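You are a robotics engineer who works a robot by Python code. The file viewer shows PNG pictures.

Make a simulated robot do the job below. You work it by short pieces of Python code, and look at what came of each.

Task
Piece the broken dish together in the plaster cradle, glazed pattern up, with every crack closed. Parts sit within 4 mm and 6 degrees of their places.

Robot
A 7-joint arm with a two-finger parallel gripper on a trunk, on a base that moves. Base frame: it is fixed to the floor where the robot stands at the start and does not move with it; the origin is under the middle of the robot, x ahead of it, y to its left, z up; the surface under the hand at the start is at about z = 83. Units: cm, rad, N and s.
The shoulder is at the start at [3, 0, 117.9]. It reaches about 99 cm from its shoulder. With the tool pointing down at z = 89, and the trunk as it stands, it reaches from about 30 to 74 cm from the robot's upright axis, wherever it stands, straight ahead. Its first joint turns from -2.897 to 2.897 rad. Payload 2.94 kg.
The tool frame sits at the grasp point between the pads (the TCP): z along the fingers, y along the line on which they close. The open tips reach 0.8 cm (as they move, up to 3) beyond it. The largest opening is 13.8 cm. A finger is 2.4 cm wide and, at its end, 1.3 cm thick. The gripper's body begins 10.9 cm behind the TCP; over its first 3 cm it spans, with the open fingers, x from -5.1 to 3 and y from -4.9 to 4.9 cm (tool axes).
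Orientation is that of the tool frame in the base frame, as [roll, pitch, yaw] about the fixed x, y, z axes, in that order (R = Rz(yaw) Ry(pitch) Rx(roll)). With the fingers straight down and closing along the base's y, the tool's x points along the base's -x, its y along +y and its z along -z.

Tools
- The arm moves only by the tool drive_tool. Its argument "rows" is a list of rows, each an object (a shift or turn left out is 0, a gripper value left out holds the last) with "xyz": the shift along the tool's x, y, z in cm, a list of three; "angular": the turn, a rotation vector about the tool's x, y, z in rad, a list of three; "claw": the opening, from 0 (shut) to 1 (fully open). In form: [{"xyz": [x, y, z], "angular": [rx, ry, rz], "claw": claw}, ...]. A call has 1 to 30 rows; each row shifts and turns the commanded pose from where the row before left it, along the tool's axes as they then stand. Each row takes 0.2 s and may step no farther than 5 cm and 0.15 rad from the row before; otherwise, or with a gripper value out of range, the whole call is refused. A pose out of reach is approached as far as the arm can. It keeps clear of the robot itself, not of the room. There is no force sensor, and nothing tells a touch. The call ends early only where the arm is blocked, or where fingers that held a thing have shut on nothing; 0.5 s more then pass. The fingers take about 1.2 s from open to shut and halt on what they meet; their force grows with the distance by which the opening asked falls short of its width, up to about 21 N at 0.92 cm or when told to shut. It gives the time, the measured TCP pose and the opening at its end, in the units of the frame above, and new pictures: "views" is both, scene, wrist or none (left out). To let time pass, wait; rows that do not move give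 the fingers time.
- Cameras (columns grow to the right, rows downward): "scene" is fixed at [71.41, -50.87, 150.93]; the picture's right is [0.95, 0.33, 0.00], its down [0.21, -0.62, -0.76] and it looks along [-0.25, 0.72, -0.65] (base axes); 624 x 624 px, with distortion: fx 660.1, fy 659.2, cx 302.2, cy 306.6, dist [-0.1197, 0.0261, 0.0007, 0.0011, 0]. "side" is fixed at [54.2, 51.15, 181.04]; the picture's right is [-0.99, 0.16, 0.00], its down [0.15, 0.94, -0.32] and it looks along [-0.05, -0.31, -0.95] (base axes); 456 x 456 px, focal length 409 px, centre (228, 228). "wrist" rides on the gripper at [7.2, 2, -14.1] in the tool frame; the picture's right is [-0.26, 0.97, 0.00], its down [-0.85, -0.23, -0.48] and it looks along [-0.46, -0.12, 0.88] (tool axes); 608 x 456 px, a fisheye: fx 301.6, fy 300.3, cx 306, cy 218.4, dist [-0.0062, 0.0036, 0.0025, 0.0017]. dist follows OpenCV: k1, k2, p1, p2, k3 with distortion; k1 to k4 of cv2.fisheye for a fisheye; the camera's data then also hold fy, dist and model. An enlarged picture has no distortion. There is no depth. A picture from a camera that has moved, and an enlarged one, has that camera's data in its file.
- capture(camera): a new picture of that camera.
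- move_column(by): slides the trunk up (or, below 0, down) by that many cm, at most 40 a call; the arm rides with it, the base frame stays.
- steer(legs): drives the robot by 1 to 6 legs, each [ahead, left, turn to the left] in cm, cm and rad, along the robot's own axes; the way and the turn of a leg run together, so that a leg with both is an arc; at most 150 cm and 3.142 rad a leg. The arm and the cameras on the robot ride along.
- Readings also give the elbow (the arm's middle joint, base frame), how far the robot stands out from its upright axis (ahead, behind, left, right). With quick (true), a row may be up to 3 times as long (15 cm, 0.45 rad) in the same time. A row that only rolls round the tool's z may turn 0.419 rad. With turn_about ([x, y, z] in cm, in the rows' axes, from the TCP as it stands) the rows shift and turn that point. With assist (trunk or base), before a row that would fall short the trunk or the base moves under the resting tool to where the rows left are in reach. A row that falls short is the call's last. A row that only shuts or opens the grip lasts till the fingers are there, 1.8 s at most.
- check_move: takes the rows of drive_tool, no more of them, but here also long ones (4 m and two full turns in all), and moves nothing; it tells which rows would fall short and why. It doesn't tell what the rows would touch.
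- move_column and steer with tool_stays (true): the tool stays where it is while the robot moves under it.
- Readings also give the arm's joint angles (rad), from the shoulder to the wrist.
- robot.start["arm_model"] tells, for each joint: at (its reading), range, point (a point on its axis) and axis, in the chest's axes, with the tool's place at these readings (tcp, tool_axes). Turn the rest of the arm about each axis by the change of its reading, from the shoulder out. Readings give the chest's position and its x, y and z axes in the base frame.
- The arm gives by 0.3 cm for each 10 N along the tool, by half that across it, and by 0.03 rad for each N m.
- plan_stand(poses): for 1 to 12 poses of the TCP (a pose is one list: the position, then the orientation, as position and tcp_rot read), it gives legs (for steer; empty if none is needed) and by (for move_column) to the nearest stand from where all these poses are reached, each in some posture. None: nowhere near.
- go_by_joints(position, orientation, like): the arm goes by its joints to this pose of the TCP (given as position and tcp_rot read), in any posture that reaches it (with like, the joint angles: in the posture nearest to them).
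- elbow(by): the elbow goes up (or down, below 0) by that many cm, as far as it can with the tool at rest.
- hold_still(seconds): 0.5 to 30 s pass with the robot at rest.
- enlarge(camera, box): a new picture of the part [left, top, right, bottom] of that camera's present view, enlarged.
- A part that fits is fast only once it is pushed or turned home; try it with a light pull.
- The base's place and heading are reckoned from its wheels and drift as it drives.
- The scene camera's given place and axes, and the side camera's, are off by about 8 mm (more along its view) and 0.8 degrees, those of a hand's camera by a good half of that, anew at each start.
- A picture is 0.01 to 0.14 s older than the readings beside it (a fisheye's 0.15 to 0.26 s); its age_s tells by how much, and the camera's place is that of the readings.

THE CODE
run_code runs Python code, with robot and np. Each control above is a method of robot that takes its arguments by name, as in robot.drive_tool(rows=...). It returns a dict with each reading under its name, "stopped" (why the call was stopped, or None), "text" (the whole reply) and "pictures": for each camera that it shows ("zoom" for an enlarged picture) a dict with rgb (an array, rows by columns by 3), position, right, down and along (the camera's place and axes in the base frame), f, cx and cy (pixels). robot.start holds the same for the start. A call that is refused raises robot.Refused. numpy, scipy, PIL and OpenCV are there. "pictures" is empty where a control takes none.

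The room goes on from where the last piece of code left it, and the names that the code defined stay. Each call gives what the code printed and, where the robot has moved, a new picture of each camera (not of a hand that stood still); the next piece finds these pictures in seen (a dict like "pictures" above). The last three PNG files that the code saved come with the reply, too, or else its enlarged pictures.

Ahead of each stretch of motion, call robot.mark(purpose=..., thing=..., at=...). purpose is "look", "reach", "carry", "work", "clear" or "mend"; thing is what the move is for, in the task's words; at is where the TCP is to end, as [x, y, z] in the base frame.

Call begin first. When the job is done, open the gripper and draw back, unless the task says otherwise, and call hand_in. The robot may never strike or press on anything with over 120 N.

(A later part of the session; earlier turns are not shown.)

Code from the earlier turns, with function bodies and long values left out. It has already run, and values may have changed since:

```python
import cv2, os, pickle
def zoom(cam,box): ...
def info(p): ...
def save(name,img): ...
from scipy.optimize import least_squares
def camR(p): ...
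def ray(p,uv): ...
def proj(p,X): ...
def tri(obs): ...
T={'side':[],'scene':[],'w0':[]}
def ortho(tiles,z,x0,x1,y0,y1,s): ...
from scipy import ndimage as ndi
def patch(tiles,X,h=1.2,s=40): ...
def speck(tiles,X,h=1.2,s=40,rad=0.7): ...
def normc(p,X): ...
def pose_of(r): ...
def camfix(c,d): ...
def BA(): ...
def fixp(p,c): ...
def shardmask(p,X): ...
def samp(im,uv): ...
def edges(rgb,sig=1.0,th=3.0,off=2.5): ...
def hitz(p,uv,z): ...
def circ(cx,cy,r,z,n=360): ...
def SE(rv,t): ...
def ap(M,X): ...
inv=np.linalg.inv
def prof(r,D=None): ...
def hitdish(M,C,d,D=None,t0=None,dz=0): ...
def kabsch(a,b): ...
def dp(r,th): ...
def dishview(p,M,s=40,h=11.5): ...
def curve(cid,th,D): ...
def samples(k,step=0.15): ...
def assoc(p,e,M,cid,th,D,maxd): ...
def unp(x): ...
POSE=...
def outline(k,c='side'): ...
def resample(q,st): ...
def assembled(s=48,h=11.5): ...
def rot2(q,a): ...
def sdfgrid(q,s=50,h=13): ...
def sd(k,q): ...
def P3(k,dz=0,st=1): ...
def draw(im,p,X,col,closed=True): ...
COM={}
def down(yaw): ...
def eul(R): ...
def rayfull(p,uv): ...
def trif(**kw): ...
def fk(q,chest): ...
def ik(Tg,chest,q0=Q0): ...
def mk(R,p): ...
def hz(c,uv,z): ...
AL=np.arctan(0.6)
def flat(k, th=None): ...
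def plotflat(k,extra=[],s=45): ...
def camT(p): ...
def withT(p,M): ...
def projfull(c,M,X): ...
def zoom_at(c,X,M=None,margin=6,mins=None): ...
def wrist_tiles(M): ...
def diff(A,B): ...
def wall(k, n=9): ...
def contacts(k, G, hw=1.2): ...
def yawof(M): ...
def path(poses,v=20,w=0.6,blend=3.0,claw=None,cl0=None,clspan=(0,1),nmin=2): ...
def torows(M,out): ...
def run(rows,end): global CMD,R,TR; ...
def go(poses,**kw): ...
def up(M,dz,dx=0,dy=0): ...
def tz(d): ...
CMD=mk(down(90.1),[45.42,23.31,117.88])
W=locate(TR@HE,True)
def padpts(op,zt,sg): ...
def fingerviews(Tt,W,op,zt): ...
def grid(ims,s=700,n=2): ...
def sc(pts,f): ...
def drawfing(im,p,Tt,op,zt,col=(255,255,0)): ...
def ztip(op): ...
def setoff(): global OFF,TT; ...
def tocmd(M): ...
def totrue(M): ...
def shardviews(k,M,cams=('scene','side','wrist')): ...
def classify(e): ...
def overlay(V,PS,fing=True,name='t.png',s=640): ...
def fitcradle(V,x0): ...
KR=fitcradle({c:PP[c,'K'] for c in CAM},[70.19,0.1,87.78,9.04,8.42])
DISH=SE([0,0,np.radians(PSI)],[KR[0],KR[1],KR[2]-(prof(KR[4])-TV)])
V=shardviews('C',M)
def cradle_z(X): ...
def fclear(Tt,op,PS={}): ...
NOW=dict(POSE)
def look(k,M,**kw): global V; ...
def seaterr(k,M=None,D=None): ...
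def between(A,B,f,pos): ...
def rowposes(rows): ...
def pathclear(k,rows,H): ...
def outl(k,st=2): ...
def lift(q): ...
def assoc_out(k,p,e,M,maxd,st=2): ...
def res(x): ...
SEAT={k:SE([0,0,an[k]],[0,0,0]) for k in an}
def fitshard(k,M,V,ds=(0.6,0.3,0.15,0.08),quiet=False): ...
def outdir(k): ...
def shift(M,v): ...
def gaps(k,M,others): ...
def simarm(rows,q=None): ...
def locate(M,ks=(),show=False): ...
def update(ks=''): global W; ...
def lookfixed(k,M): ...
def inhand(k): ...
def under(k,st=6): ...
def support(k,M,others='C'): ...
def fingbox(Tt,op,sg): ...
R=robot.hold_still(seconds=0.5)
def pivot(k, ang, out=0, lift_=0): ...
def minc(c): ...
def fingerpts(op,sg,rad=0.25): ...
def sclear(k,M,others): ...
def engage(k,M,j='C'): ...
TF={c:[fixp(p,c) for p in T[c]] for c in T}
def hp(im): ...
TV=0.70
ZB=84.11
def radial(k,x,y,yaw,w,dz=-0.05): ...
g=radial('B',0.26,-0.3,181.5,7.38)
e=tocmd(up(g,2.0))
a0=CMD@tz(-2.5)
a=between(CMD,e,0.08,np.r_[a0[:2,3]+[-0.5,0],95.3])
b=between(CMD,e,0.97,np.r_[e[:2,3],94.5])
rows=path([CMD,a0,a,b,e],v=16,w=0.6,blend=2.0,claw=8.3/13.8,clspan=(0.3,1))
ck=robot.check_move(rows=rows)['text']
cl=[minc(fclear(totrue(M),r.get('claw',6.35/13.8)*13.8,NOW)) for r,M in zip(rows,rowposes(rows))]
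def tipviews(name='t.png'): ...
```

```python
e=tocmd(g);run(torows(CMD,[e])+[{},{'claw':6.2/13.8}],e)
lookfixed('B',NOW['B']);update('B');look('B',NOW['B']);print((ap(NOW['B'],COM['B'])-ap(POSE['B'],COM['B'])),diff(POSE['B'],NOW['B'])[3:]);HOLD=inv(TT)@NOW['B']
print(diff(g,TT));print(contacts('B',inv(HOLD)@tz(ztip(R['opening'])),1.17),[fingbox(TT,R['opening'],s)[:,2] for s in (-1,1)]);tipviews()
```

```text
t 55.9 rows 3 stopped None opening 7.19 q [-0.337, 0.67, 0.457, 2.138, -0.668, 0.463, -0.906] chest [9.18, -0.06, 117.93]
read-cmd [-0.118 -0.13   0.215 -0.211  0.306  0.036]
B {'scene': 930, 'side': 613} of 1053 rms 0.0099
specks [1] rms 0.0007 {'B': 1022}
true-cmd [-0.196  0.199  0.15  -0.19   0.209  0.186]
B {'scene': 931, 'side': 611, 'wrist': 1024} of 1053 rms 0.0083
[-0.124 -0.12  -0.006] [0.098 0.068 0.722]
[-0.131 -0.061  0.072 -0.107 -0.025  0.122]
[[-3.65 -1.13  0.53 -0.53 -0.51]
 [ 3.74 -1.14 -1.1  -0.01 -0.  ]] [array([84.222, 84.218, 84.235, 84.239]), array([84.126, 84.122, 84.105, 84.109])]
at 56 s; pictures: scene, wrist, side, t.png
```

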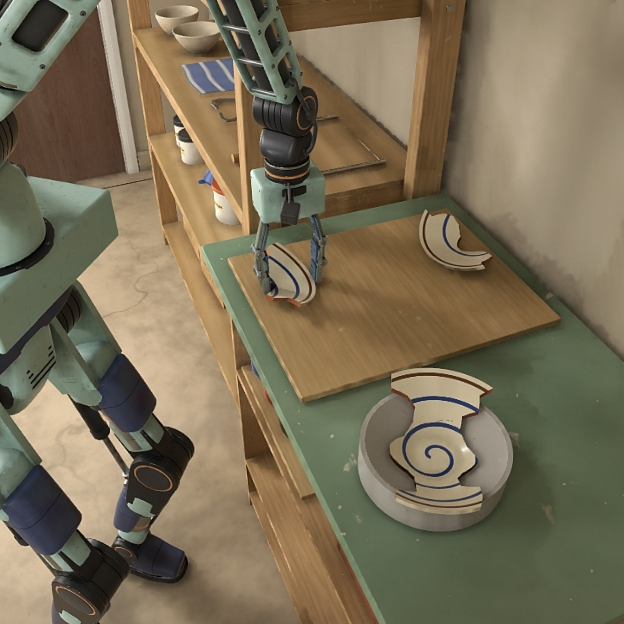

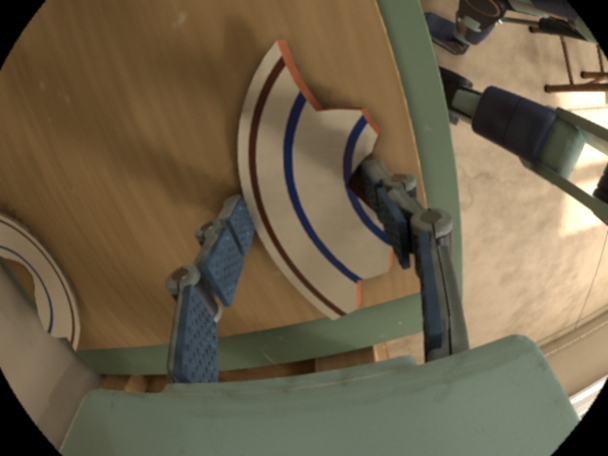

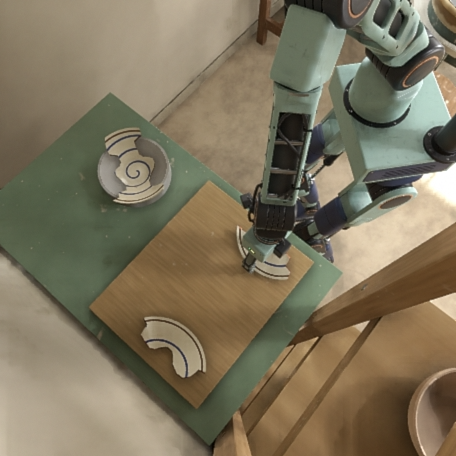

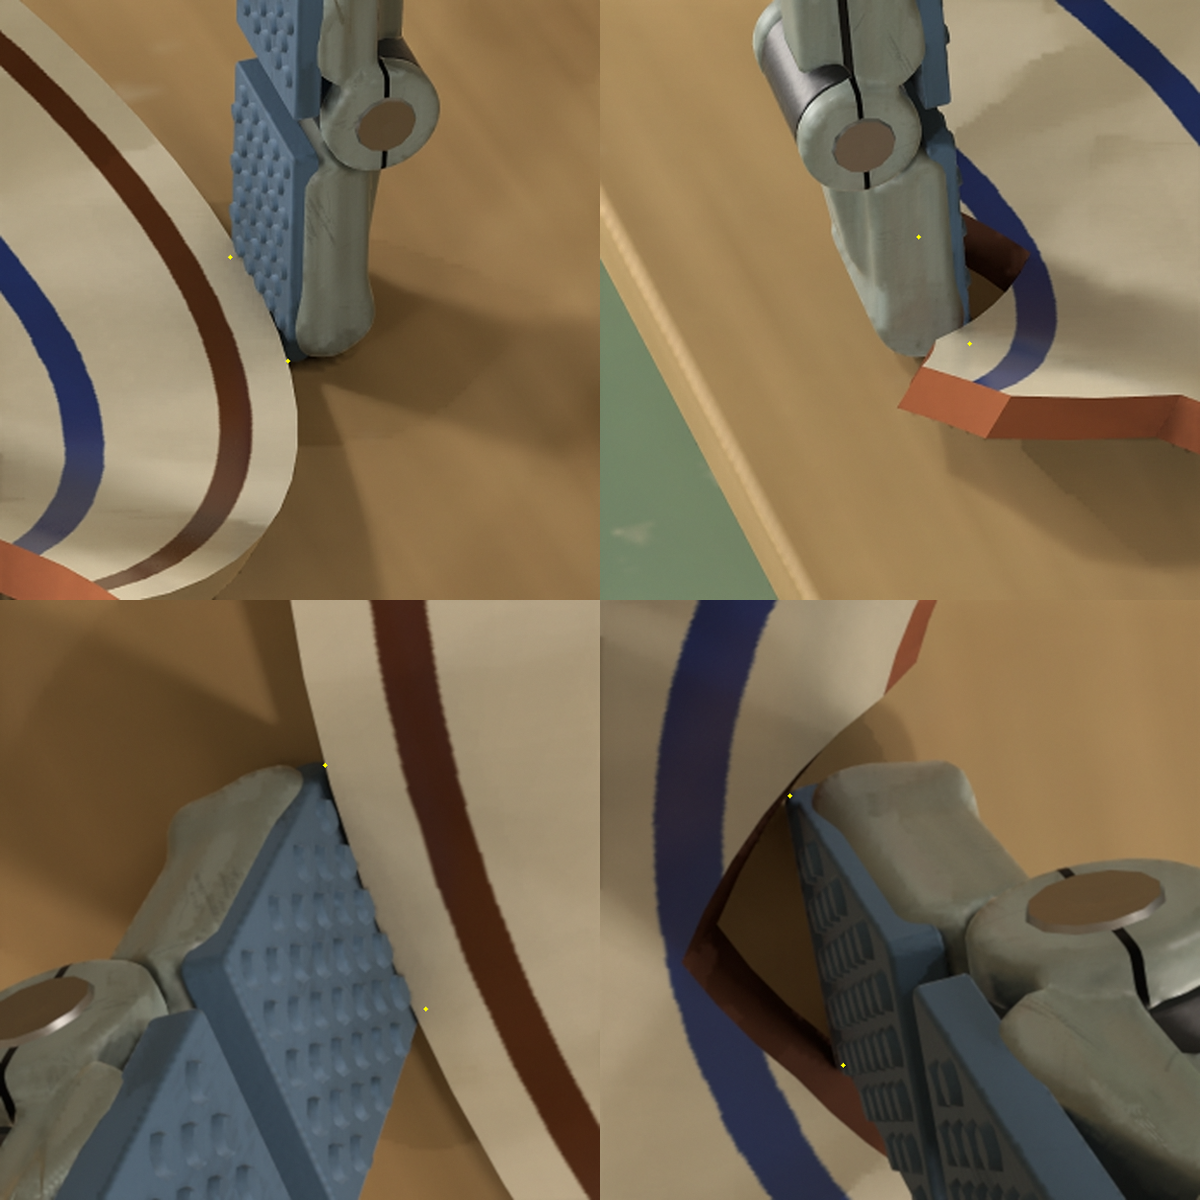

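```python
tg=pivot('B',10,0.7)@inv(HOLD)
robot.mark(purpose='carry',thing='the big rim shard with two blue lines',at=tg[:3,3].tolist())
go([up(CMD,1.1)],v=4);H=inhand('B');lookfixed('B',totrue(CMD)@H);print(ap(NOW['B'],P3('B',-TV))[:,2].min()-ZB)
PS={k:NOW[k] for k in 'ACD'}
def wallgap(k,M,others):
    # smallest sideways gap of the break faces, and how deep they overlap in height
    o={};Wl=wall(k,5)
    for j in others:
        Y=ap(inv(NOW[j])@M,Wl);d=sd(j,Y);h=prof(np.hypot(Y[:,0],Y[:,1]))-Y[:,2];n=d<1.0
        if n.any(): o[j]=(round(float(d.min()),2),round(float(d[h>-0.05].min(initial=9)),2),round(float(h[n].max()),2))
    return o
for a in (0,6,8,9,10):
    for out in (0.5,0.7,0.9):
        for l in np.arange(0,1,0.02):
            if minc(fclear(pivot('B',a,out,l)@inv(H),R['opening'],PS))>=0.02: break
        M=pivot('B',a,out,l);print(a,out,round(l,2),wallgap('B',M,'ACD'),fclear(M@inv(H),R['opening'],PS)[1])
save('t.png',zoom('scene',[235,210,339,314])['rgb'])
```

```text
t 57.2 rows 4 stopped stopped in row 4: the held thing left the tool; the commanded pose is now the measured one opening 6.15 q [-0.325, 0.649, 0.473, 2.142, -0.656, 0.473, -0.918] chest [9.22, -0.03, 117.92]
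read-cmd [ 0.082  0.1    0.025 -0.011 -0.047  0.036]
t: 57.2
position: [42.27, 27.04, 87.95]
tcp_rot: [-3.123, -0.002, -0.914]
opening: 6.15
joint angles: [-0.325, 0.649, 0.473, 2.142, -0.656, 0.473, -0.918]
elbow: [34.52, 9.31, 144.95]
joints allow a turn about the tool's z of: [5.411, -2.443]
trunk travel left (down, up): [-39.9, 5.4]
robot x, y, heading: [9.18, 0.07, 0.004]
stands out: [38.6, 28.3, 32.1, 28.3]
chest position: [9.22, -0.03, 117.92]
chest axes: [[1.0, 0.0027, 0.0], [-0.0027, 1.0, 0.0], [0.0, 0.0, 1.0]]
stopped in row 4: the held thing left the tool; the commanded pose is now the measured one
B {'wrist': 946} of 1053 rms 0.0074
in-hand change [-0.028  0.477  0.84 ] [-0.43  -0.341 -1.382]
B {'scene': 959, 'side': 596} of 1053 rms 0.0095
-0.014939911044777432
0 0.5 0.0 {'A': (0.01, 0.01, 0.63), 'C': (0.27, 0.27, 0.71), 'D': (0.19, 0.19, 0.62)} {'K': 0.76, 'C': 0.05}
0 0.7 0.0 {'A': (0.04, 0.04, 0.6), 'C': (0.38, 0.38, 0.71), 'D': (0.23, 0.23, 0.59)} {'K': 0.77, 'C': 0.08}
0 0.9 0.0 {'A': (0.07, 0.07, 0.57), 'C': (0.49, 0.49, 0.71), 'D': (0.27, 0.27, 0.55)} {'K': 0.77, 'C': 0.1}
6 0.5 0.0 {'A': (-0.0, -0.0, 0.35), 'C': (0.16, 0.16, 0.32), 'D': (0.17, 0.17, 0.55)} {'K': 1.12, 'C': 0.51}
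6 0.7 0.0 {'A': (0.03, 0.03, 0.32), 'C': (0.26, 0.26, 0.35), 'D': (0.22, 0.22, 0.51)} {'K': 1.1, 'C': 0.5}
6 0.9 0.0 {'A': (0.06, 0.06, 0.31), 'C': (0.37, 0.37, 0.37), 'D': (0.26, 0.26, 0.47)} {'K': 1.08, 'C': 0.52}
8 0.5 0.0 {'A': (0.0, 0.0, 0.29), 'C': (0.13, 0.15, 0.19), 'D': (0.17, 0.17, 0.52)} {'K': 1.24, 'C': 0.65}
8 0.7 0.0 {'A': (0.03, 0.03, 0.26), 'C': (0.23, 0.25, 0.22), 'D': (0.22, 0.22, 0.49)} {'K': 1.21, 'C': 0.65}
8 0.9 0.0 {'A': (0.06, 0.06, 0.25), 'C': (0.34, 0.34, 0.26), 'D': (0.26, 0.26, 0.45)} {'K': 1.18, 'C': 0.65}
9 0.5 0.0 {'A': (0.0, 0.0, 0.25), 'C': (0.11, 0.16, 0.13), 'D': (0.17, 0.17, 0.51)} {'K': 1.3, 'C': 0.71}
9 0.7 0.0 {'A': (0.03, 0.03, 0.22), 'C': (0.21, 0.28, 0.16), 'D': (0.22, 0.24, 0.47)} {'K': 1.27, 'C': 0.72}
9 0.9 0.0 {'A': (0.06, 0.06, 0.22), 'C': (0.32, 0.38, 0.2), 'D': (0.26, 0.28, 0.43)} {'K': 1.23, 'C': 0.71}
10 0.5 0.0 {'A': (0.0, 0.01, 0.21), 'C': (0.1, 0.18, 0.06), 'D': (0.17, 0.23, 0.5)} {'K': 1.35, 'C': 0.78}
10 0.7 0.0 {'A': (0.03, 0.04, 0.19), 'C': (0.2, 0.31, 0.1), 'D': (0.22, 0.27, 0.46)} {'K': 1.32, 'C': 0.77}
10 0.9 0.0 {'A': (0.06, 0.1, 0.19), 'C': (0.31, 0.43, 0.14), 'D': (0.26, 0.36, 0.41)} {'K': 1.28, 'C': 0.77}
at 57 s; pictures: scene, wrist, side, t.png
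```

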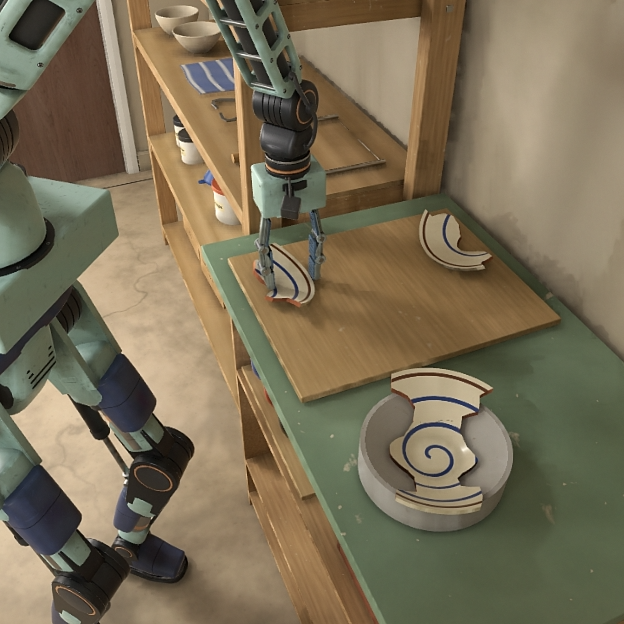

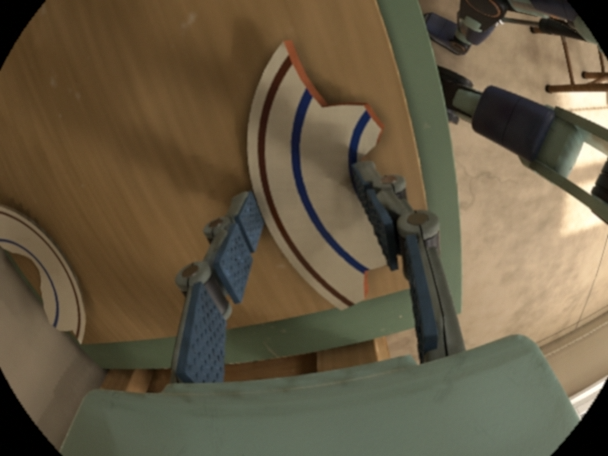

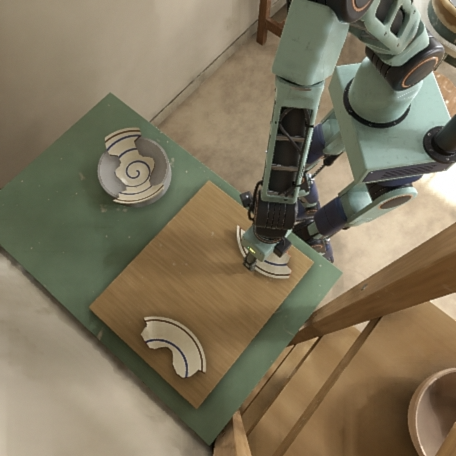

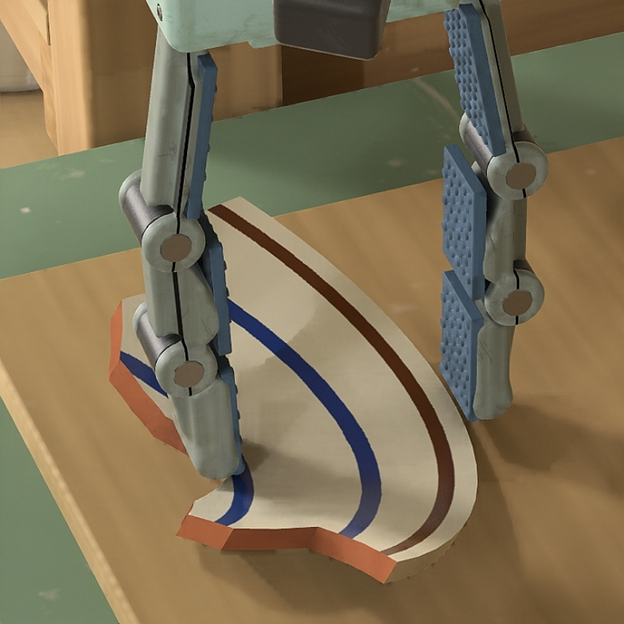

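```python
CMD=TR.copy();OFF=np.array([0.0,0.3,-0.1,0,0,0.1]);update('B');look('B',NOW['B'])
def fitline(tiles,a,b):
    a=np.array(a,float);b=np.array(b,float);t=(b-a)/np.linalg.norm(b-a);n=np.array([t[1],-t[0]]);pts=[]
    for f in np.linspace(0.04,0.96,30):
        c=a+(b-a)*f;im=patch(tiles,[c[0],c[1],ZB],1.2,40).astype(float);s=np.arange(-1.0,1.0,0.01);uv=np.c_[48+s*n[0]*40,48-s*n[1]*40];v=samp(im,uv);g=(v[:,0]-v[:,1])/(v.sum(1)+1)
        if g[:10].mean()>0.04 and g[-10:].mean()<-0.01:
            i=np.argmax(g<(g[:10].mean()+g[-10:].mean())/2);pts.append(c+n*s[i])
    pts=np.array(pts);s=least_squares(lambda x:pts@[np.cos(x[0]),np.sin(x[0])]-x[1],[np.arctan2(n[1],n[0]),a@n],loss='cauchy',f_scale=0.03)
    print(len(pts),np.degrees(s.x[0]),s.x[1],np.median(np.abs(s.fun)),((a+b)/2)@[np.cos(s.x[0]),np.sin(s.x[0])]-s.x[1]);return np.array([np.cos(s.x[0]),np.sin(s.x[0]),0]),s.x[1]
FRONT=fitline(TF['side'],(29.5,31),(51.7,4.9));fitline(TF['w0'],(29.5,31),(51.7,4.9))
RIGHT=fitline(TF['side'],(51.7,4.9),(84.0,33.1));fitline(TF['w0'],(51.7,4.9),(84.0,33.1))
g=radial('B',0.26,-0.3,181.3,7.38,dz=0.12);print(diff(TT,g),fingbox(g,7.28,1)@FRONT[0]-FRONT[1],contacts('B',inv(NOW['B'])@g@tz(ztip(7.28)),1.17))
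print(fclear(TT,6.15,NOW))
save('t.png',grid([zoom('scene',[235,250,305,320])['rgb'],zoom('wrist',[330,120,440,230])['rgb']]))
```

```text
specks [] rms 0.0017 {'B': 948}
true-cmd [-0.114  0.217 -0.124 -0.175 -0.317  0.194]
B {'scene': 961, 'side': 596, 'wrist': 948} of 1053 rms 0.0088
30 -139.0714776466192 -42.12947537665467 0.004830977930538438 -0.3042888817359213
30 -139.04025908932985 -42.02992073183088 0.007560107357207357 -0.39673432902640826
29 -49.06887172721726 30.34380447688664 0.005734308020812762 -0.24623955424032573
30 -49.08978847487803 30.2804035813628 0.004001953788700163 -0.20609843863223176
[-0.353 -0.301 -0.754  0.093  0.599  1.779] [-3.435 -3.491 -2.191 -2.136] [[-3.67 -1.15  0.47 -0.41 -0.39]
 [ 3.6  -1.16  1.14 -0.06 -0.04]]
{-1: {'K': 2.05, 'B': 0.24}, 1: {'K': 1.9, 'B': 0.05}}
at 57 s; pictures: t.png
```

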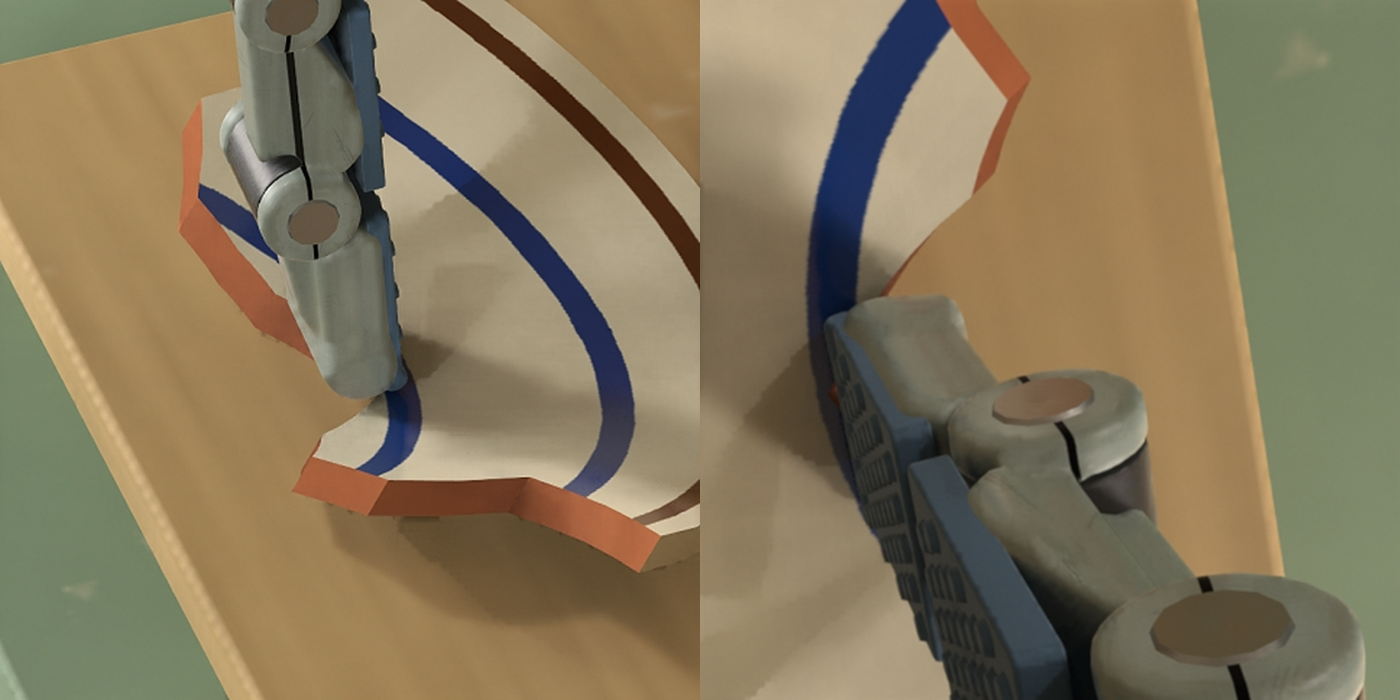

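```python
FRONT=(FRONT[0],-42.06)
def radial(k,x,y,yaw,w,dz=-0.05,lean=0.8,M=None):
    G=(NOW[k] if M is None else M)@flat(k)@mk(down(yaw),[x,y,0]);G[:3,:3]=down(yawof(G));G=G@SE([np.radians(lean),0,0],[0,0,0])
    G[2,3]+=ZB+dz-ap(G,[0,w/2,0])[2];return G@tz(-ztip(w-0.1))
OFF=np.array([-0.05,0.24,0.0,-0.1,0.1,0.1])
g1=radial('B',0.26,-0.3,181.3,7.38,dz=0.05,lean=0);g2=shift(g1,FRONT[0]*4.3)
robot.mark(purpose='mend',thing='the big rim shard with two blue lines',at=g2[:3,3].tolist())
a=tocmd(g1);a[2,3]=CMD[2,3]
rows=torows(CMD,[a]);rows[0]['claw']=8.1/13.8
rows+=path([a,tocmd(g1),tocmd(g2)],v=3.5,blend=0.15)
run(rows,tocmd(g2));lookfixed('B',shift(NOW['B'],FRONT[0]*3.9));update('B');look('B',NOW['B']);overlay(V,{'B':NOW['B']})
g=radial('B',0.26,-0.3,181.3,7.38,dz=-0.33,lean=3.1);print(diff(TT,g),fingbox(g,7.28,1)@FRONT[0]-FRONT[1],contacts('B',inv(NOW['B'])@g@tz(ztip(7.28)),1.17),fingbox(g,7.28,-1)[:,2])
```

```text
t 60.2 rows 12 stopped None opening 8.08 q [-0.342, 0.607, 0.429, 2.286, -0.707, 0.37, -0.88] chest [9.22, -0.03, 117.92]
read-cmd [-0.034 -0.044  0.049  0.148 -0.111 -0.212]
B {'scene': 954, 'side': 686} of 1053 rms 0.0087
specks [0 1 3] rms 0.0030 {'B': 1027}
true-cmd [-0.088  0.121 -0.108  0.14  -0.097 -0.135]
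B {'scene': 954, 'side': 685, 'wrist': 1026} of 1053 rms 0.0086
[ 0.387  0.028 -0.076  1.8   -2.141  3.813] [0.358 0.453 1.75  1.656] [[-3.7  -1.15  0.47 -0.56 -0.54]
 [ 3.67 -1.16 -1.12 -0.34 -0.34]] [84.179 84.179 84.249 84.249]
at 60 s; pictures: scene, wrist, side, t.png
```

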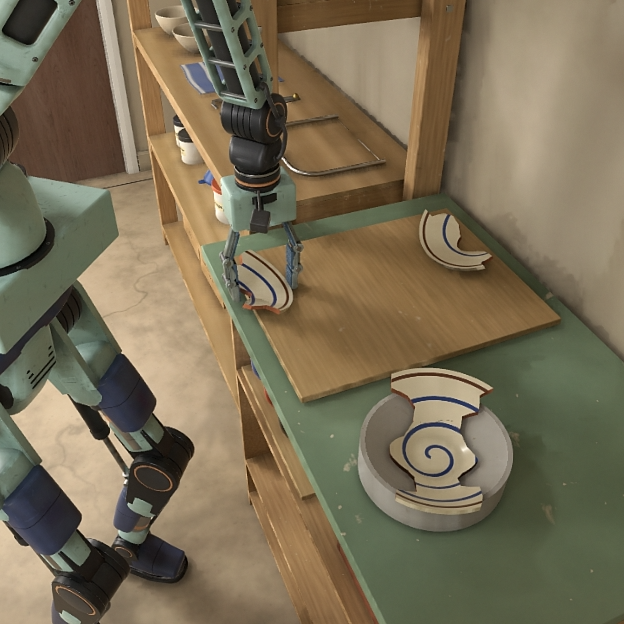

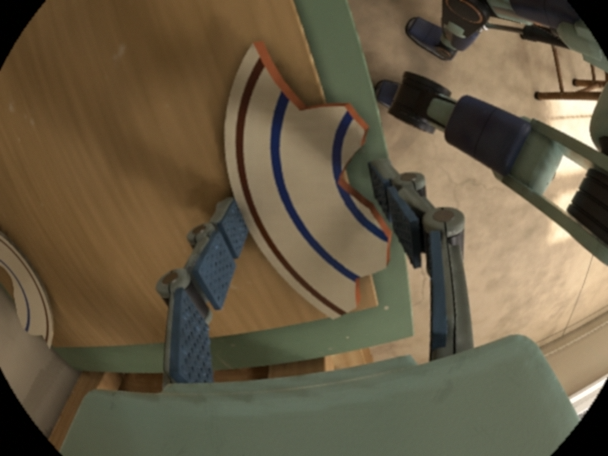

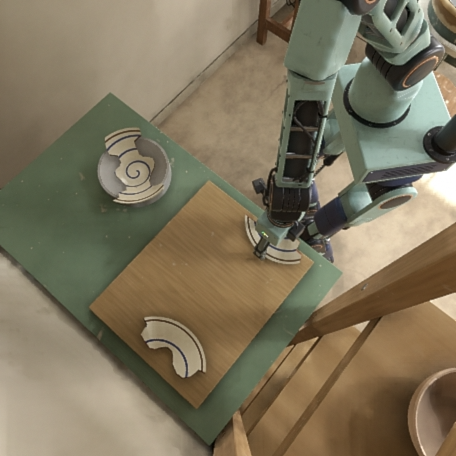

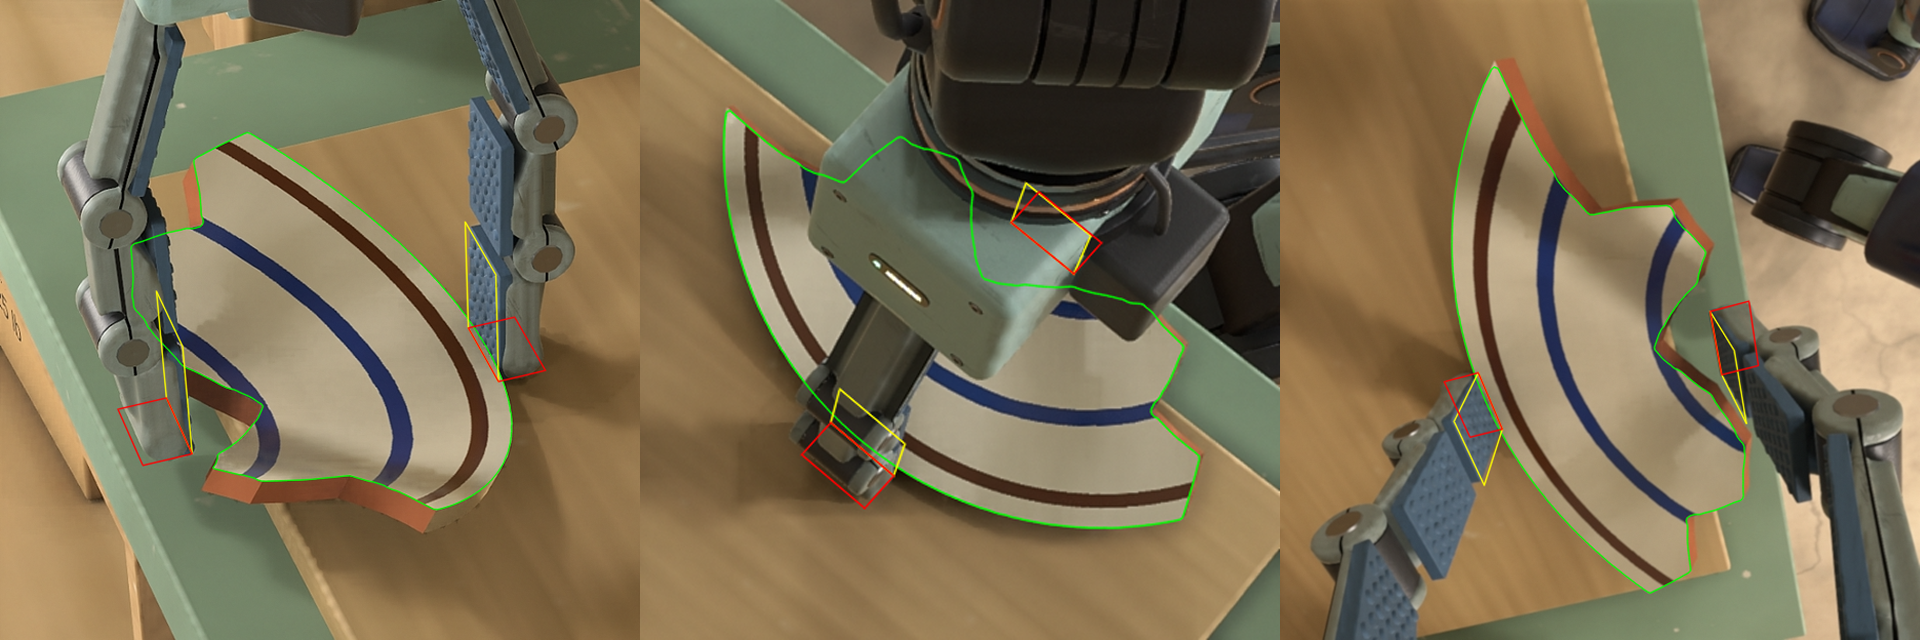

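```python
def sides(k,G):
    X=ap(inv(G),np.vstack([resample(P3(k,-d),0.01) for d in (TV,TV*0.8)]));X=X[(np.abs(X[:,0])<=1.15)&(X[:,2]<=0)];return [X[X[:,0]*s>0,1].max().round(2) for s in (-1,1)]
for y in (-0.3,-0.33,-0.36): print(y,sides('B',inv(NOW['B'])@radial('B',0.26,y,181.3,7.38,dz=-0.33,lean=3.1)@tz(ztip(7.28))))
g=radial('B',0.28,-0.33,181.3,7.38,dz=-0.33,lean=3.1);OFF=np.array([-0.06,0.17,-0.05,0.05,0,0])
e=tocmd(g);run(path([CMD,e],v=3,w=0.2)+[{},{'claw':6.2/13.8}],e)
lookfixed('B',NOW['B']);update('B');look('B',NOW['B']);HOLD=inv(TT)@NOW['B']
print(diff(g,TT));print(contacts('B',inv(HOLD)@tz(ztip(R['opening'])),1.17),sides('B',inv(HOLD)@tz(ztip(R['opening']))),[fingbox(TT,R['opening'],s)[:,2] for s in (-1,1)],fingbox(TT,R['opening'],1)@FRONT[0]-FRONT[1]);tipviews()
```

```text
-0.3 [np.float64(3.66), np.float64(3.6)]
-0.33 [np.float64(3.64), np.float64(3.62)]
-0.36 [np.float64(3.63), np.float64(3.65)]
t 62.2 rows 7 stopped None opening 7.3 q [-0.372, 0.592, 0.387, 2.313, -0.778, 0.305, -0.881] chest [9.22, -0.03, 117.92]
read-cmd [ 0.102 -0.054  0.043 -0.208  0.191 -0.054]
B {'scene': 923, 'side': 724} of 1053 rms 0.0099
specks [0 1 2 3] rms 0.0039 {'B': 1024}
true-cmd [-0.002  0.149 -0.125 -0.265  0.06   0.175]
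B {'scene': 928, 'side': 731, 'wrist': 1020} of 1053 rms 0.0089
[ 0.058 -0.021 -0.075 -0.315  0.06   0.175]
[[-3.7  -1.14  0.57 -0.66 -0.63]
 [ 3.69 -1.15 -1.11 -0.42 -0.42]] [np.float64(3.69), np.float64(3.56)] [array([84.094, 84.086, 84.15 , 84.158]), array([83.727, 83.719, 83.655, 83.662])] [0.327 0.429 1.726 1.624]
at 62 s; pictures: scene, wrist, side, t.png
```

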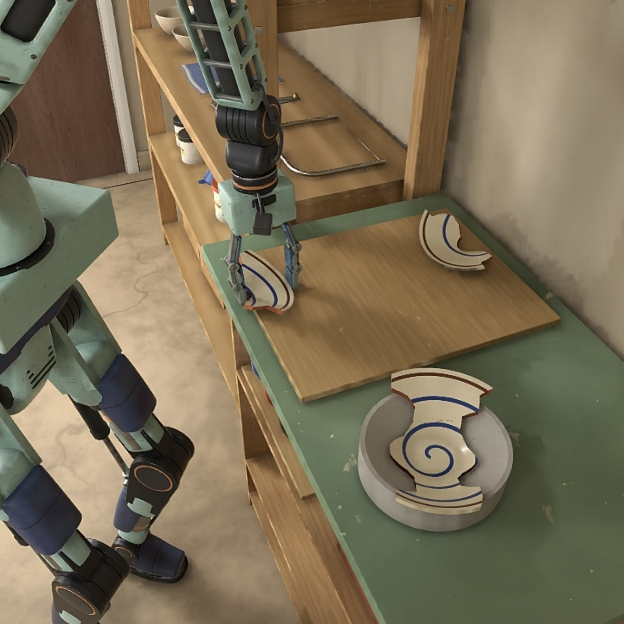

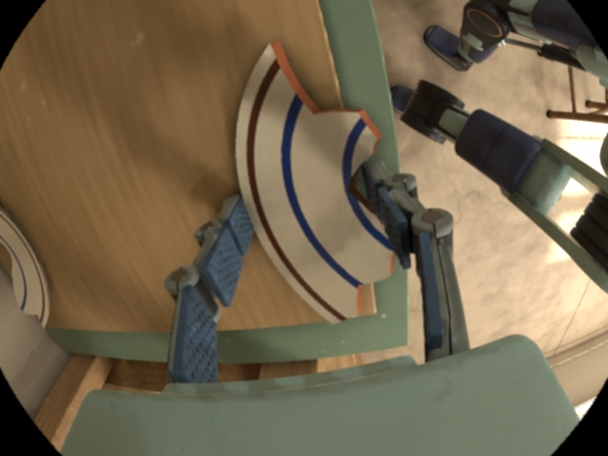

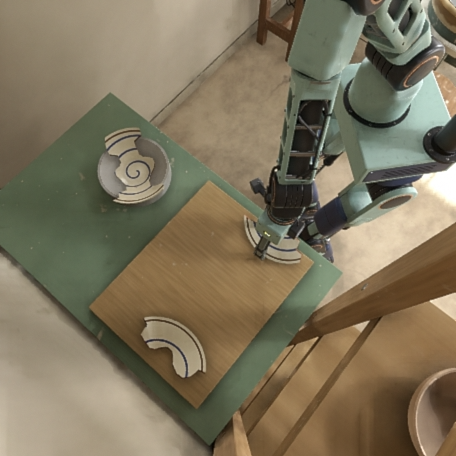

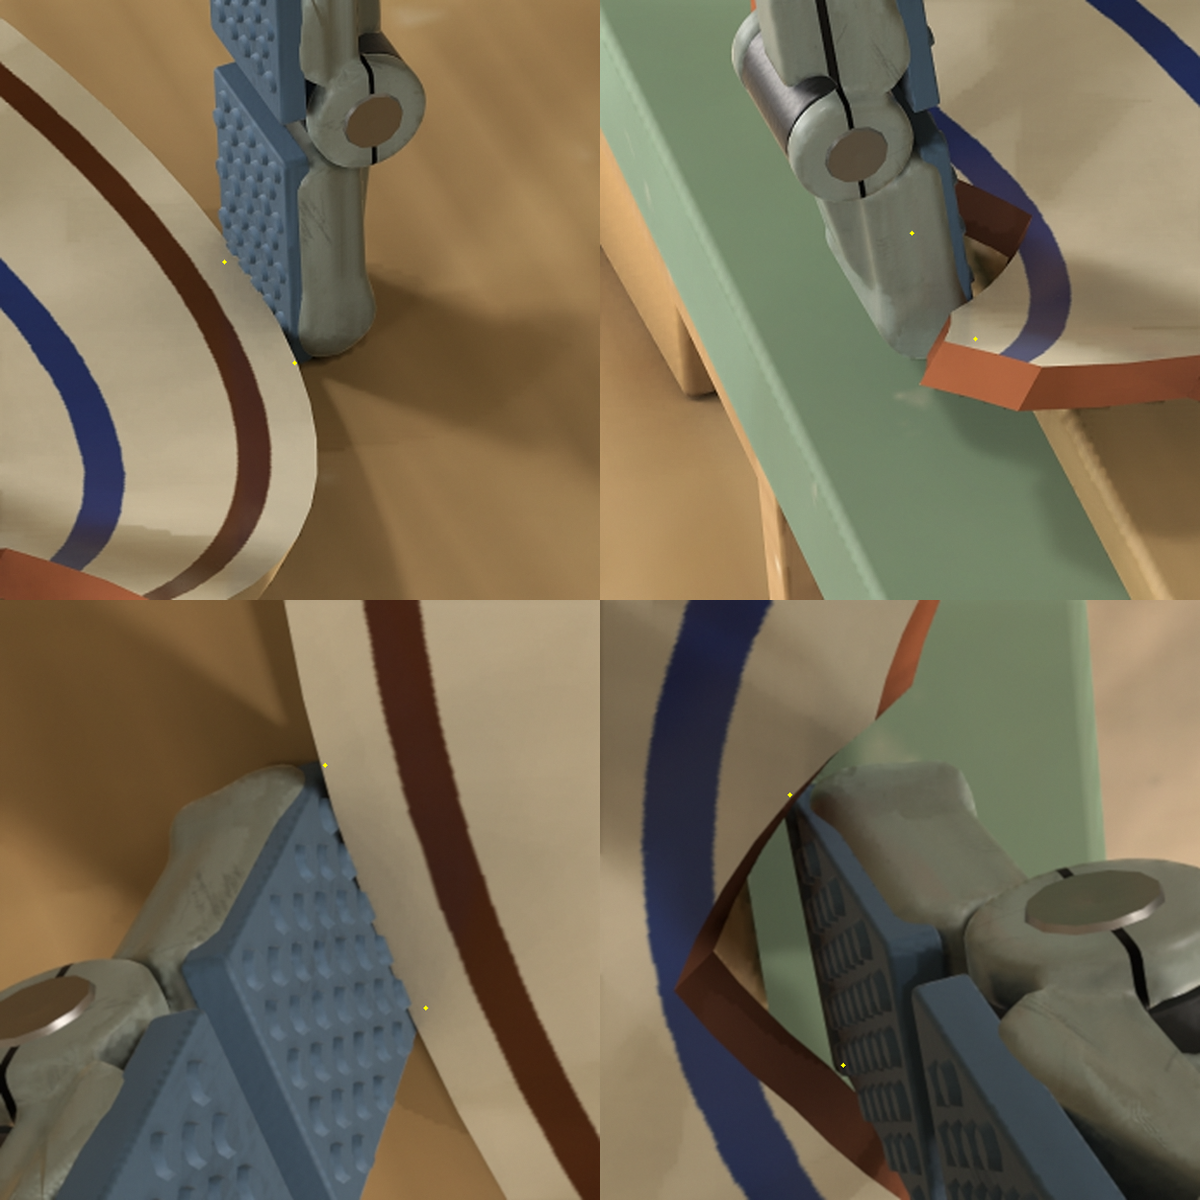

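```python
tg=pivot('B',16,0.9)@inv(HOLD)
robot.mark(purpose='carry',thing='the big rim shard with two blue lines',at=tg[:3,3].tolist())
go([up(CMD,1.0)],v=3);H=inhand('B');lookfixed('B',totrue(CMD)@H);print(ap(NOW['B'],P3('B',-TV))[:,2].min()-ZB)
for a in (0,8,12,14,16,18):
    for out in (0.5,0.7,0.9):
        for l in np.arange(0,1.5,0.02):
            if minc(fclear(pivot('B',a,out,l)@inv(H),R['opening'],PS))>=0.02: break
        M=pivot('B',a,out,l);print(a,out,round(l,2),wallgap('B',M,'ACD'),fclear(M@inv(H),R['opening'],PS)[1])
save('t.png',zoom('scene',[215,225,319,329])['rgb'])
```

```text
t 63.6 rows 5 stopped None opening 7.3 q [-0.337, 0.567, 0.426, 2.318, -0.75, 0.332, -0.909] chest [9.21, -0.04, 117.92]
read-cmd [-0.008 -0.164 -0.057 -0.171  0.068  0.118]
B {'wrist': 1022} of 1053 rms 0.0082
in-hand change [-0.001  0.001  0.005] [-0.017 -0.012  0.039]
B {'scene': 915, 'side': 734} of 1053 rms 0.0085
1.0292854125373765
0 0.5 1.16 {'A': (-0.11, 9.0, -0.62), 'C': (-0.11, 9.0, -0.58), 'D': (-0.05, 9.0, -0.61)} {'K': 0.74, 'C': 0.03}
0 0.7 1.16 {'A': (-0.04, 9.0, -0.67), 'C': (0.04, 9.0, -0.63), 'D': (0.09, 9.0, -0.65)} {'K': 0.74, 'C': 0.03}
0 0.9 1.16 {'A': (-0.02, 9.0, -0.69), 'C': (0.14, 9.0, -0.64), 'D': (0.14, 9.0, -0.69)} {'K': 0.75, 'C': 0.03}
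8 0.5 0.56 {'A': (-0.04, 2.07, -0.24), 'C': (-0.07, 3.0, -0.46), 'D': (0.05, 0.87, -0.03)} {'K': 0.73, 'C': 0.03}
8 0.7 0.54 {'A': (-0.01, 2.17, -0.27), 'C': (0.08, 3.0, -0.4), 'D': (0.15, 0.93, -0.04)} {'K': 0.68, 'C': 0.02}
8 0.9 0.56 {'A': (0.02, 2.46, -0.34), 'C': (0.18, 3.0, -0.4), 'D': (0.19, 1.27, -0.09)} {'K': 0.67, 'C': 0.03}
12 0.5 0.26 {'A': (-0.02, 1.17, -0.1), 'C': (-0.03, 3.0, -0.37), 'D': (0.14, 0.41, 0.22)} {'K': 0.71, 'C': 0.03}
12 0.7 0.28 {'A': (0.02, 1.45, -0.17), 'C': (0.1, 3.0, -0.34), 'D': (0.18, 0.48, 0.17)} {'K': 0.69, 'C': 0.03}
12 0.9 0.28 {'A': (0.04, 1.6, -0.16), 'C': (0.2, 3.0, -0.29), 'D': (0.23, 0.56, 0.13)} {'K': 0.64, 'C': 0.02}
14 0.5 0.12 {'A': (-0.01, 1.03, -0.05), 'C': (-0.02, 3.0, -0.33), 'D': (0.16, 0.45, 0.33)} {'K': 0.71, 'C': 0.03}
14 0.7 0.14 {'A': (0.03, 1.24, -0.08), 'C': (0.12, 3.0, -0.3), 'D': (0.2, 0.52, 0.27)} {'K': 0.68, 'C': 0.03}
14 0.9 0.16 {'A': (0.05, 1.45, -0.09), 'C': (0.22, 3.0, -0.26), 'D': (0.25, 0.59, 0.2)} {'K': 0.65, 'C': 0.03}
16 0.5 0.0 {'A': (-0.0, 0.7, -0.01), 'C': (-0.0, 3.0, -0.32), 'D': (0.18, 0.49, 0.4)} {'K': 0.73, 'C': 0.05}
16 0.7 0.0 {'A': (0.04, 0.87, 0.01), 'C': (0.14, 3.0, -0.25), 'D': (0.22, 0.57, 0.35)} {'K': 0.67, 'C': 0.03}
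16 0.9 0.04 {'A': (0.06, 1.06, -0.08), 'C': (0.23, 3.0, -0.24), 'D': (0.26, 0.64, 0.29)} {'K': 0.66, 'C': 0.03}
18 0.5 0.0 {'A': (0.01, 1.2, -0.07), 'C': (-0.02, 3.0, -0.44), 'D': (0.18, 0.52, 0.36)} {'K': 0.89, 'C': 0.21}
18 0.7 0.0 {'A': (0.04, 0.99, -0.05), 'C': (0.12, 3.0, -0.37), 'D': (0.23, 0.59, 0.32)} {'K': 0.82, 'C': 0.17}
18 0.9 0.0 {'A': (0.07, 1.13, -0.12), 'C': (0.23, 3.0, -0.3), 'D': (0.27, 0.67, 0.28)} {'K': 0.75, 'C': 0.13}
at 64 s; pictures: scene, wrist, side, t.png
```

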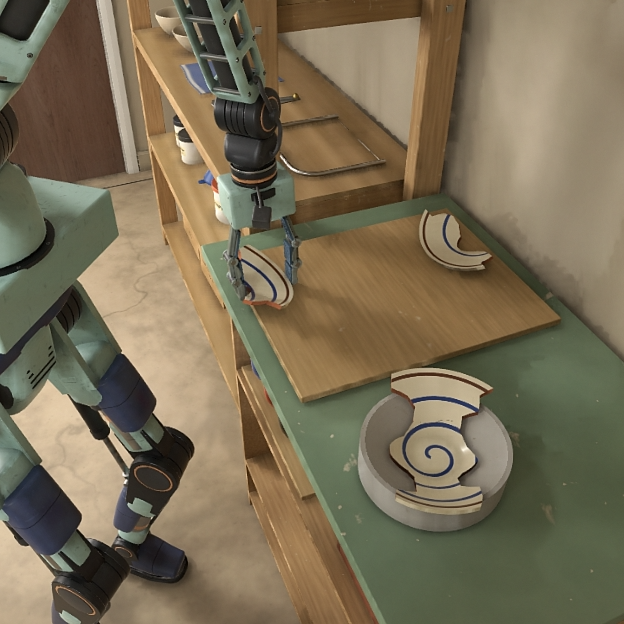

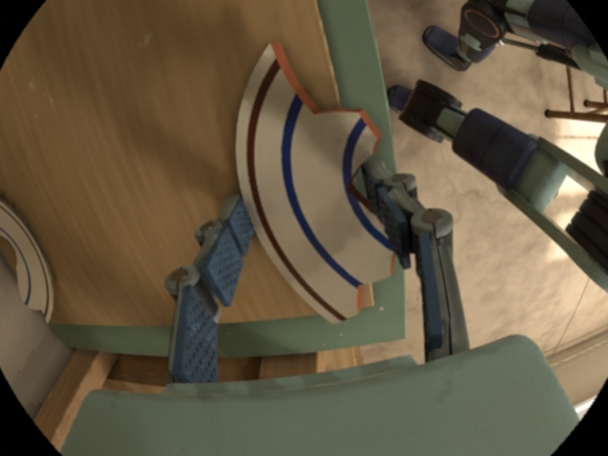

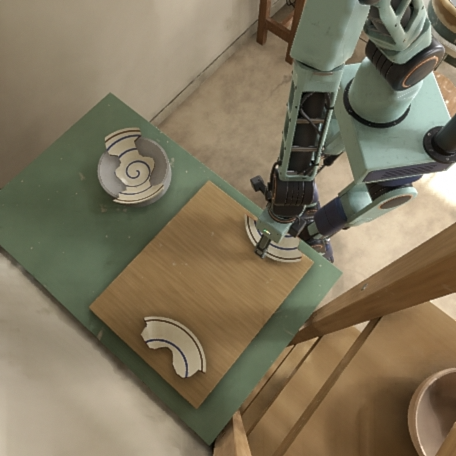

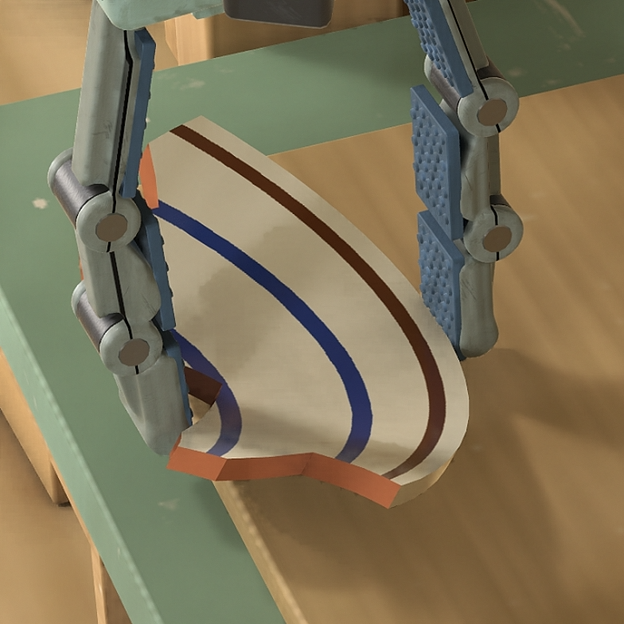

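```python
HOLD=H
for k in 'ACD': lookfixed(k,NOW[k])
PS={k:NOW[k] for k in 'ACD'}
def pivot(k,ang,out=0,lift_=0,dth=0,yaw=0):
    Fm=DISH@SE([0,0,np.radians(dth)],[0,0,0])@SEAT[k]@flat(k);x=(KR[4]-7.5)/np.cos(AL)
    return Fm@SE([0,0,0],[x,0,lift_])@SE([0,np.radians(ang),0],[0,0,0])@SE([0,0,np.radians(yaw)],[-x+out,0,0])@inv(flat(k))
for dth in (0.4,0.7,1.0):
    for yaw in (-1,0,1):
        print(dth,yaw,[gaps('B',pivot('B',a,0.95,0,dth,yaw),'ADC') for a in (16,10,4)])
REL=pivot('B',16.3,0.95,0.0,0.7,0);tg=REL@inv(HOLD);print(fclear(tg,7.3,PS),np.hypot(*(ap(REL,COM['B'])-DISH[:3,3])[:2]))
OFF=np.array([0.2,0.2,0,0,0.1,0.05])
e=tocmd(up(tg,1.3));a=between(CMD,e,0.1,np.r_[CMD[:2,3]+[5,1],93]);m=between(CMD,e,0.55,[58,14,96]);b=between(CMD,e,1,np.r_[e[:2,3],96])
rows=path([CMD,a,m,b,e],v=13,w=0.4,blend=2.5);cl=pathclear('B',rows,HOLD);print(cl,[minc(fclear(totrue(M),7.3,PS)) for M in rowposes(rows)]);ck=robot.check_move(rows=rows)['text'];print(ck,tg[:3,3])
assert cl.min()>0.5 and 'every row' in ck
robot.mark(purpose='carry',thing='the big rim shard with two blue lines',at=tg[:3,3].tolist())
run(rows,e);update('AC')
M=TT@HOLD;look('B',M);print('slip',diff(M,NOW['B']));overlay(V,{k:NOW[k] for k in 'ABCD'});print(diff(up(REL,1.3)@flat('B'),NOW['B']@flat('B')),gaps('B',NOW['B'],'ADC'))
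```

```text
A {'scene': 561, 'side': 597} of 646 rms 0.0070
C {'scene': 544, 'side': 514} of 627 rms 0.0164
D {'scene': 656, 'side': 632} of 656 rms 0.0090
0.4 -1 [{'A': 0.15, 'D': 0.21, 'C': 0.17}, {'A': 0.15, 'D': 0.2, 'C': 0.24}, {'A': 0.15, 'D': 0.2, 'C': 0.34}]
0.4 0 [{'A': 0.12, 'D': 0.24, 'C': 0.26}, {'A': 0.11, 'D': 0.23, 'C': 0.32}, {'A': 0.11, 'D': 0.23, 'C': 0.42}]
0.4 1 [{'A': 0.08, 'D': 0.28, 'C': 0.3}, {'A': 0.07, 'D': 0.27, 'C': 0.4}, {'A': 0.07, 'D': 0.27, 'C': 0.5}]
0.7 -1 [{'A': 0.18, 'D': 0.18, 'C': 0.16}, {'A': 0.18, 'D': 0.17, 'C': 0.23}, {'A': 0.18, 'D': 0.17, 'C': 0.33}]
0.7 0 [{'A': 0.15, 'D': 0.21, 'C': 0.25}, {'A': 0.14, 'D': 0.2, 'C': 0.31}, {'A': 0.14, 'D': 0.2, 'C': 0.41}]
0.7 1 [{'A': 0.11, 'D': 0.25, 'C': 0.31}, {'A': 0.1, 'D': 0.24, 'C': 0.4}, {'A': 0.11, 'D': 0.24, 'C': 0.49}]
1.0 -1 [{'A': 0.21, 'D': 0.14, 'C': 0.16}, {'A': 0.21, 'D': 0.14, 'C': 0.22}, {'A': 0.21, 'D': 0.14, 'C': 0.32}]
1.0 0 [{'A': 0.18, 'D': 0.18, 'C': 0.24}, {'A': 0.17, 'D': 0.17, 'C': 0.3}, {'A': 0.17, 'D': 0.17, 'C': 0.4}]
1.0 1 [{'A': 0.14, 'D': 0.22, 'C': 0.32}, {'A': 0.13, 'D': 0.21, 'C': 0.39}, {'A': 0.14, 'D': 0.21, 'C': 0.48}]
{-1: {'K': 5.77}, 1: {'K': 0.62, 'C': 0.0}} 7.8597710402196075
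[1.6 2.7 4.4 5.9 6.6 7.  7.4 7.7 8.1 8.4 8.7 5.  4.4 4.3 3.1 2.9 3.4 4.5 4.8 5.4 4.9 3.8 2.3 1.7] [2.28, 3.38, 5.09, 6.48, 7.24, 7.59, 7.93, 8.27, 8.61, 8.95, 9.25, 9.38, 9.35, 9.3, 2.74, 2.67, 3.96, 5.2, 6.27, 6.49, 5.48, 3.45, 1.89, 1.3]
every row is in reach [77.939  0.911 90.271]
t 68.7 rows 24 stopped None opening 7.3 q [0.272, 0.906, 0.412, 1.459, -0.531, 0.571, -1.358] chest [9.23, -0.04, 117.92]
read-cmd [ 0.011 -0.091 -0.161 -0.134  0.072 -0.002]
specks [ 4  7 11 13 14 15 16 17 20 22 23] rms 0.0048 {'A': 586, 'C': 463}
true-cmd [ 0.149  0.158 -0.165 -0.154  0.015  0.094]
B {'scene': 997, 'side': 768, 'wrist': 1026} of 1053 rms 0.0181
slip [ 0.032 -0.04  -0.046  0.433  0.042  0.215]
[-0.02  -0.058 -0.209  0.279 -0.043  0.259] {'A': 0.08, 'D': 0.27, 'C': 0.3}
at 69 s; pictures: scene, wrist, side, t.png
```

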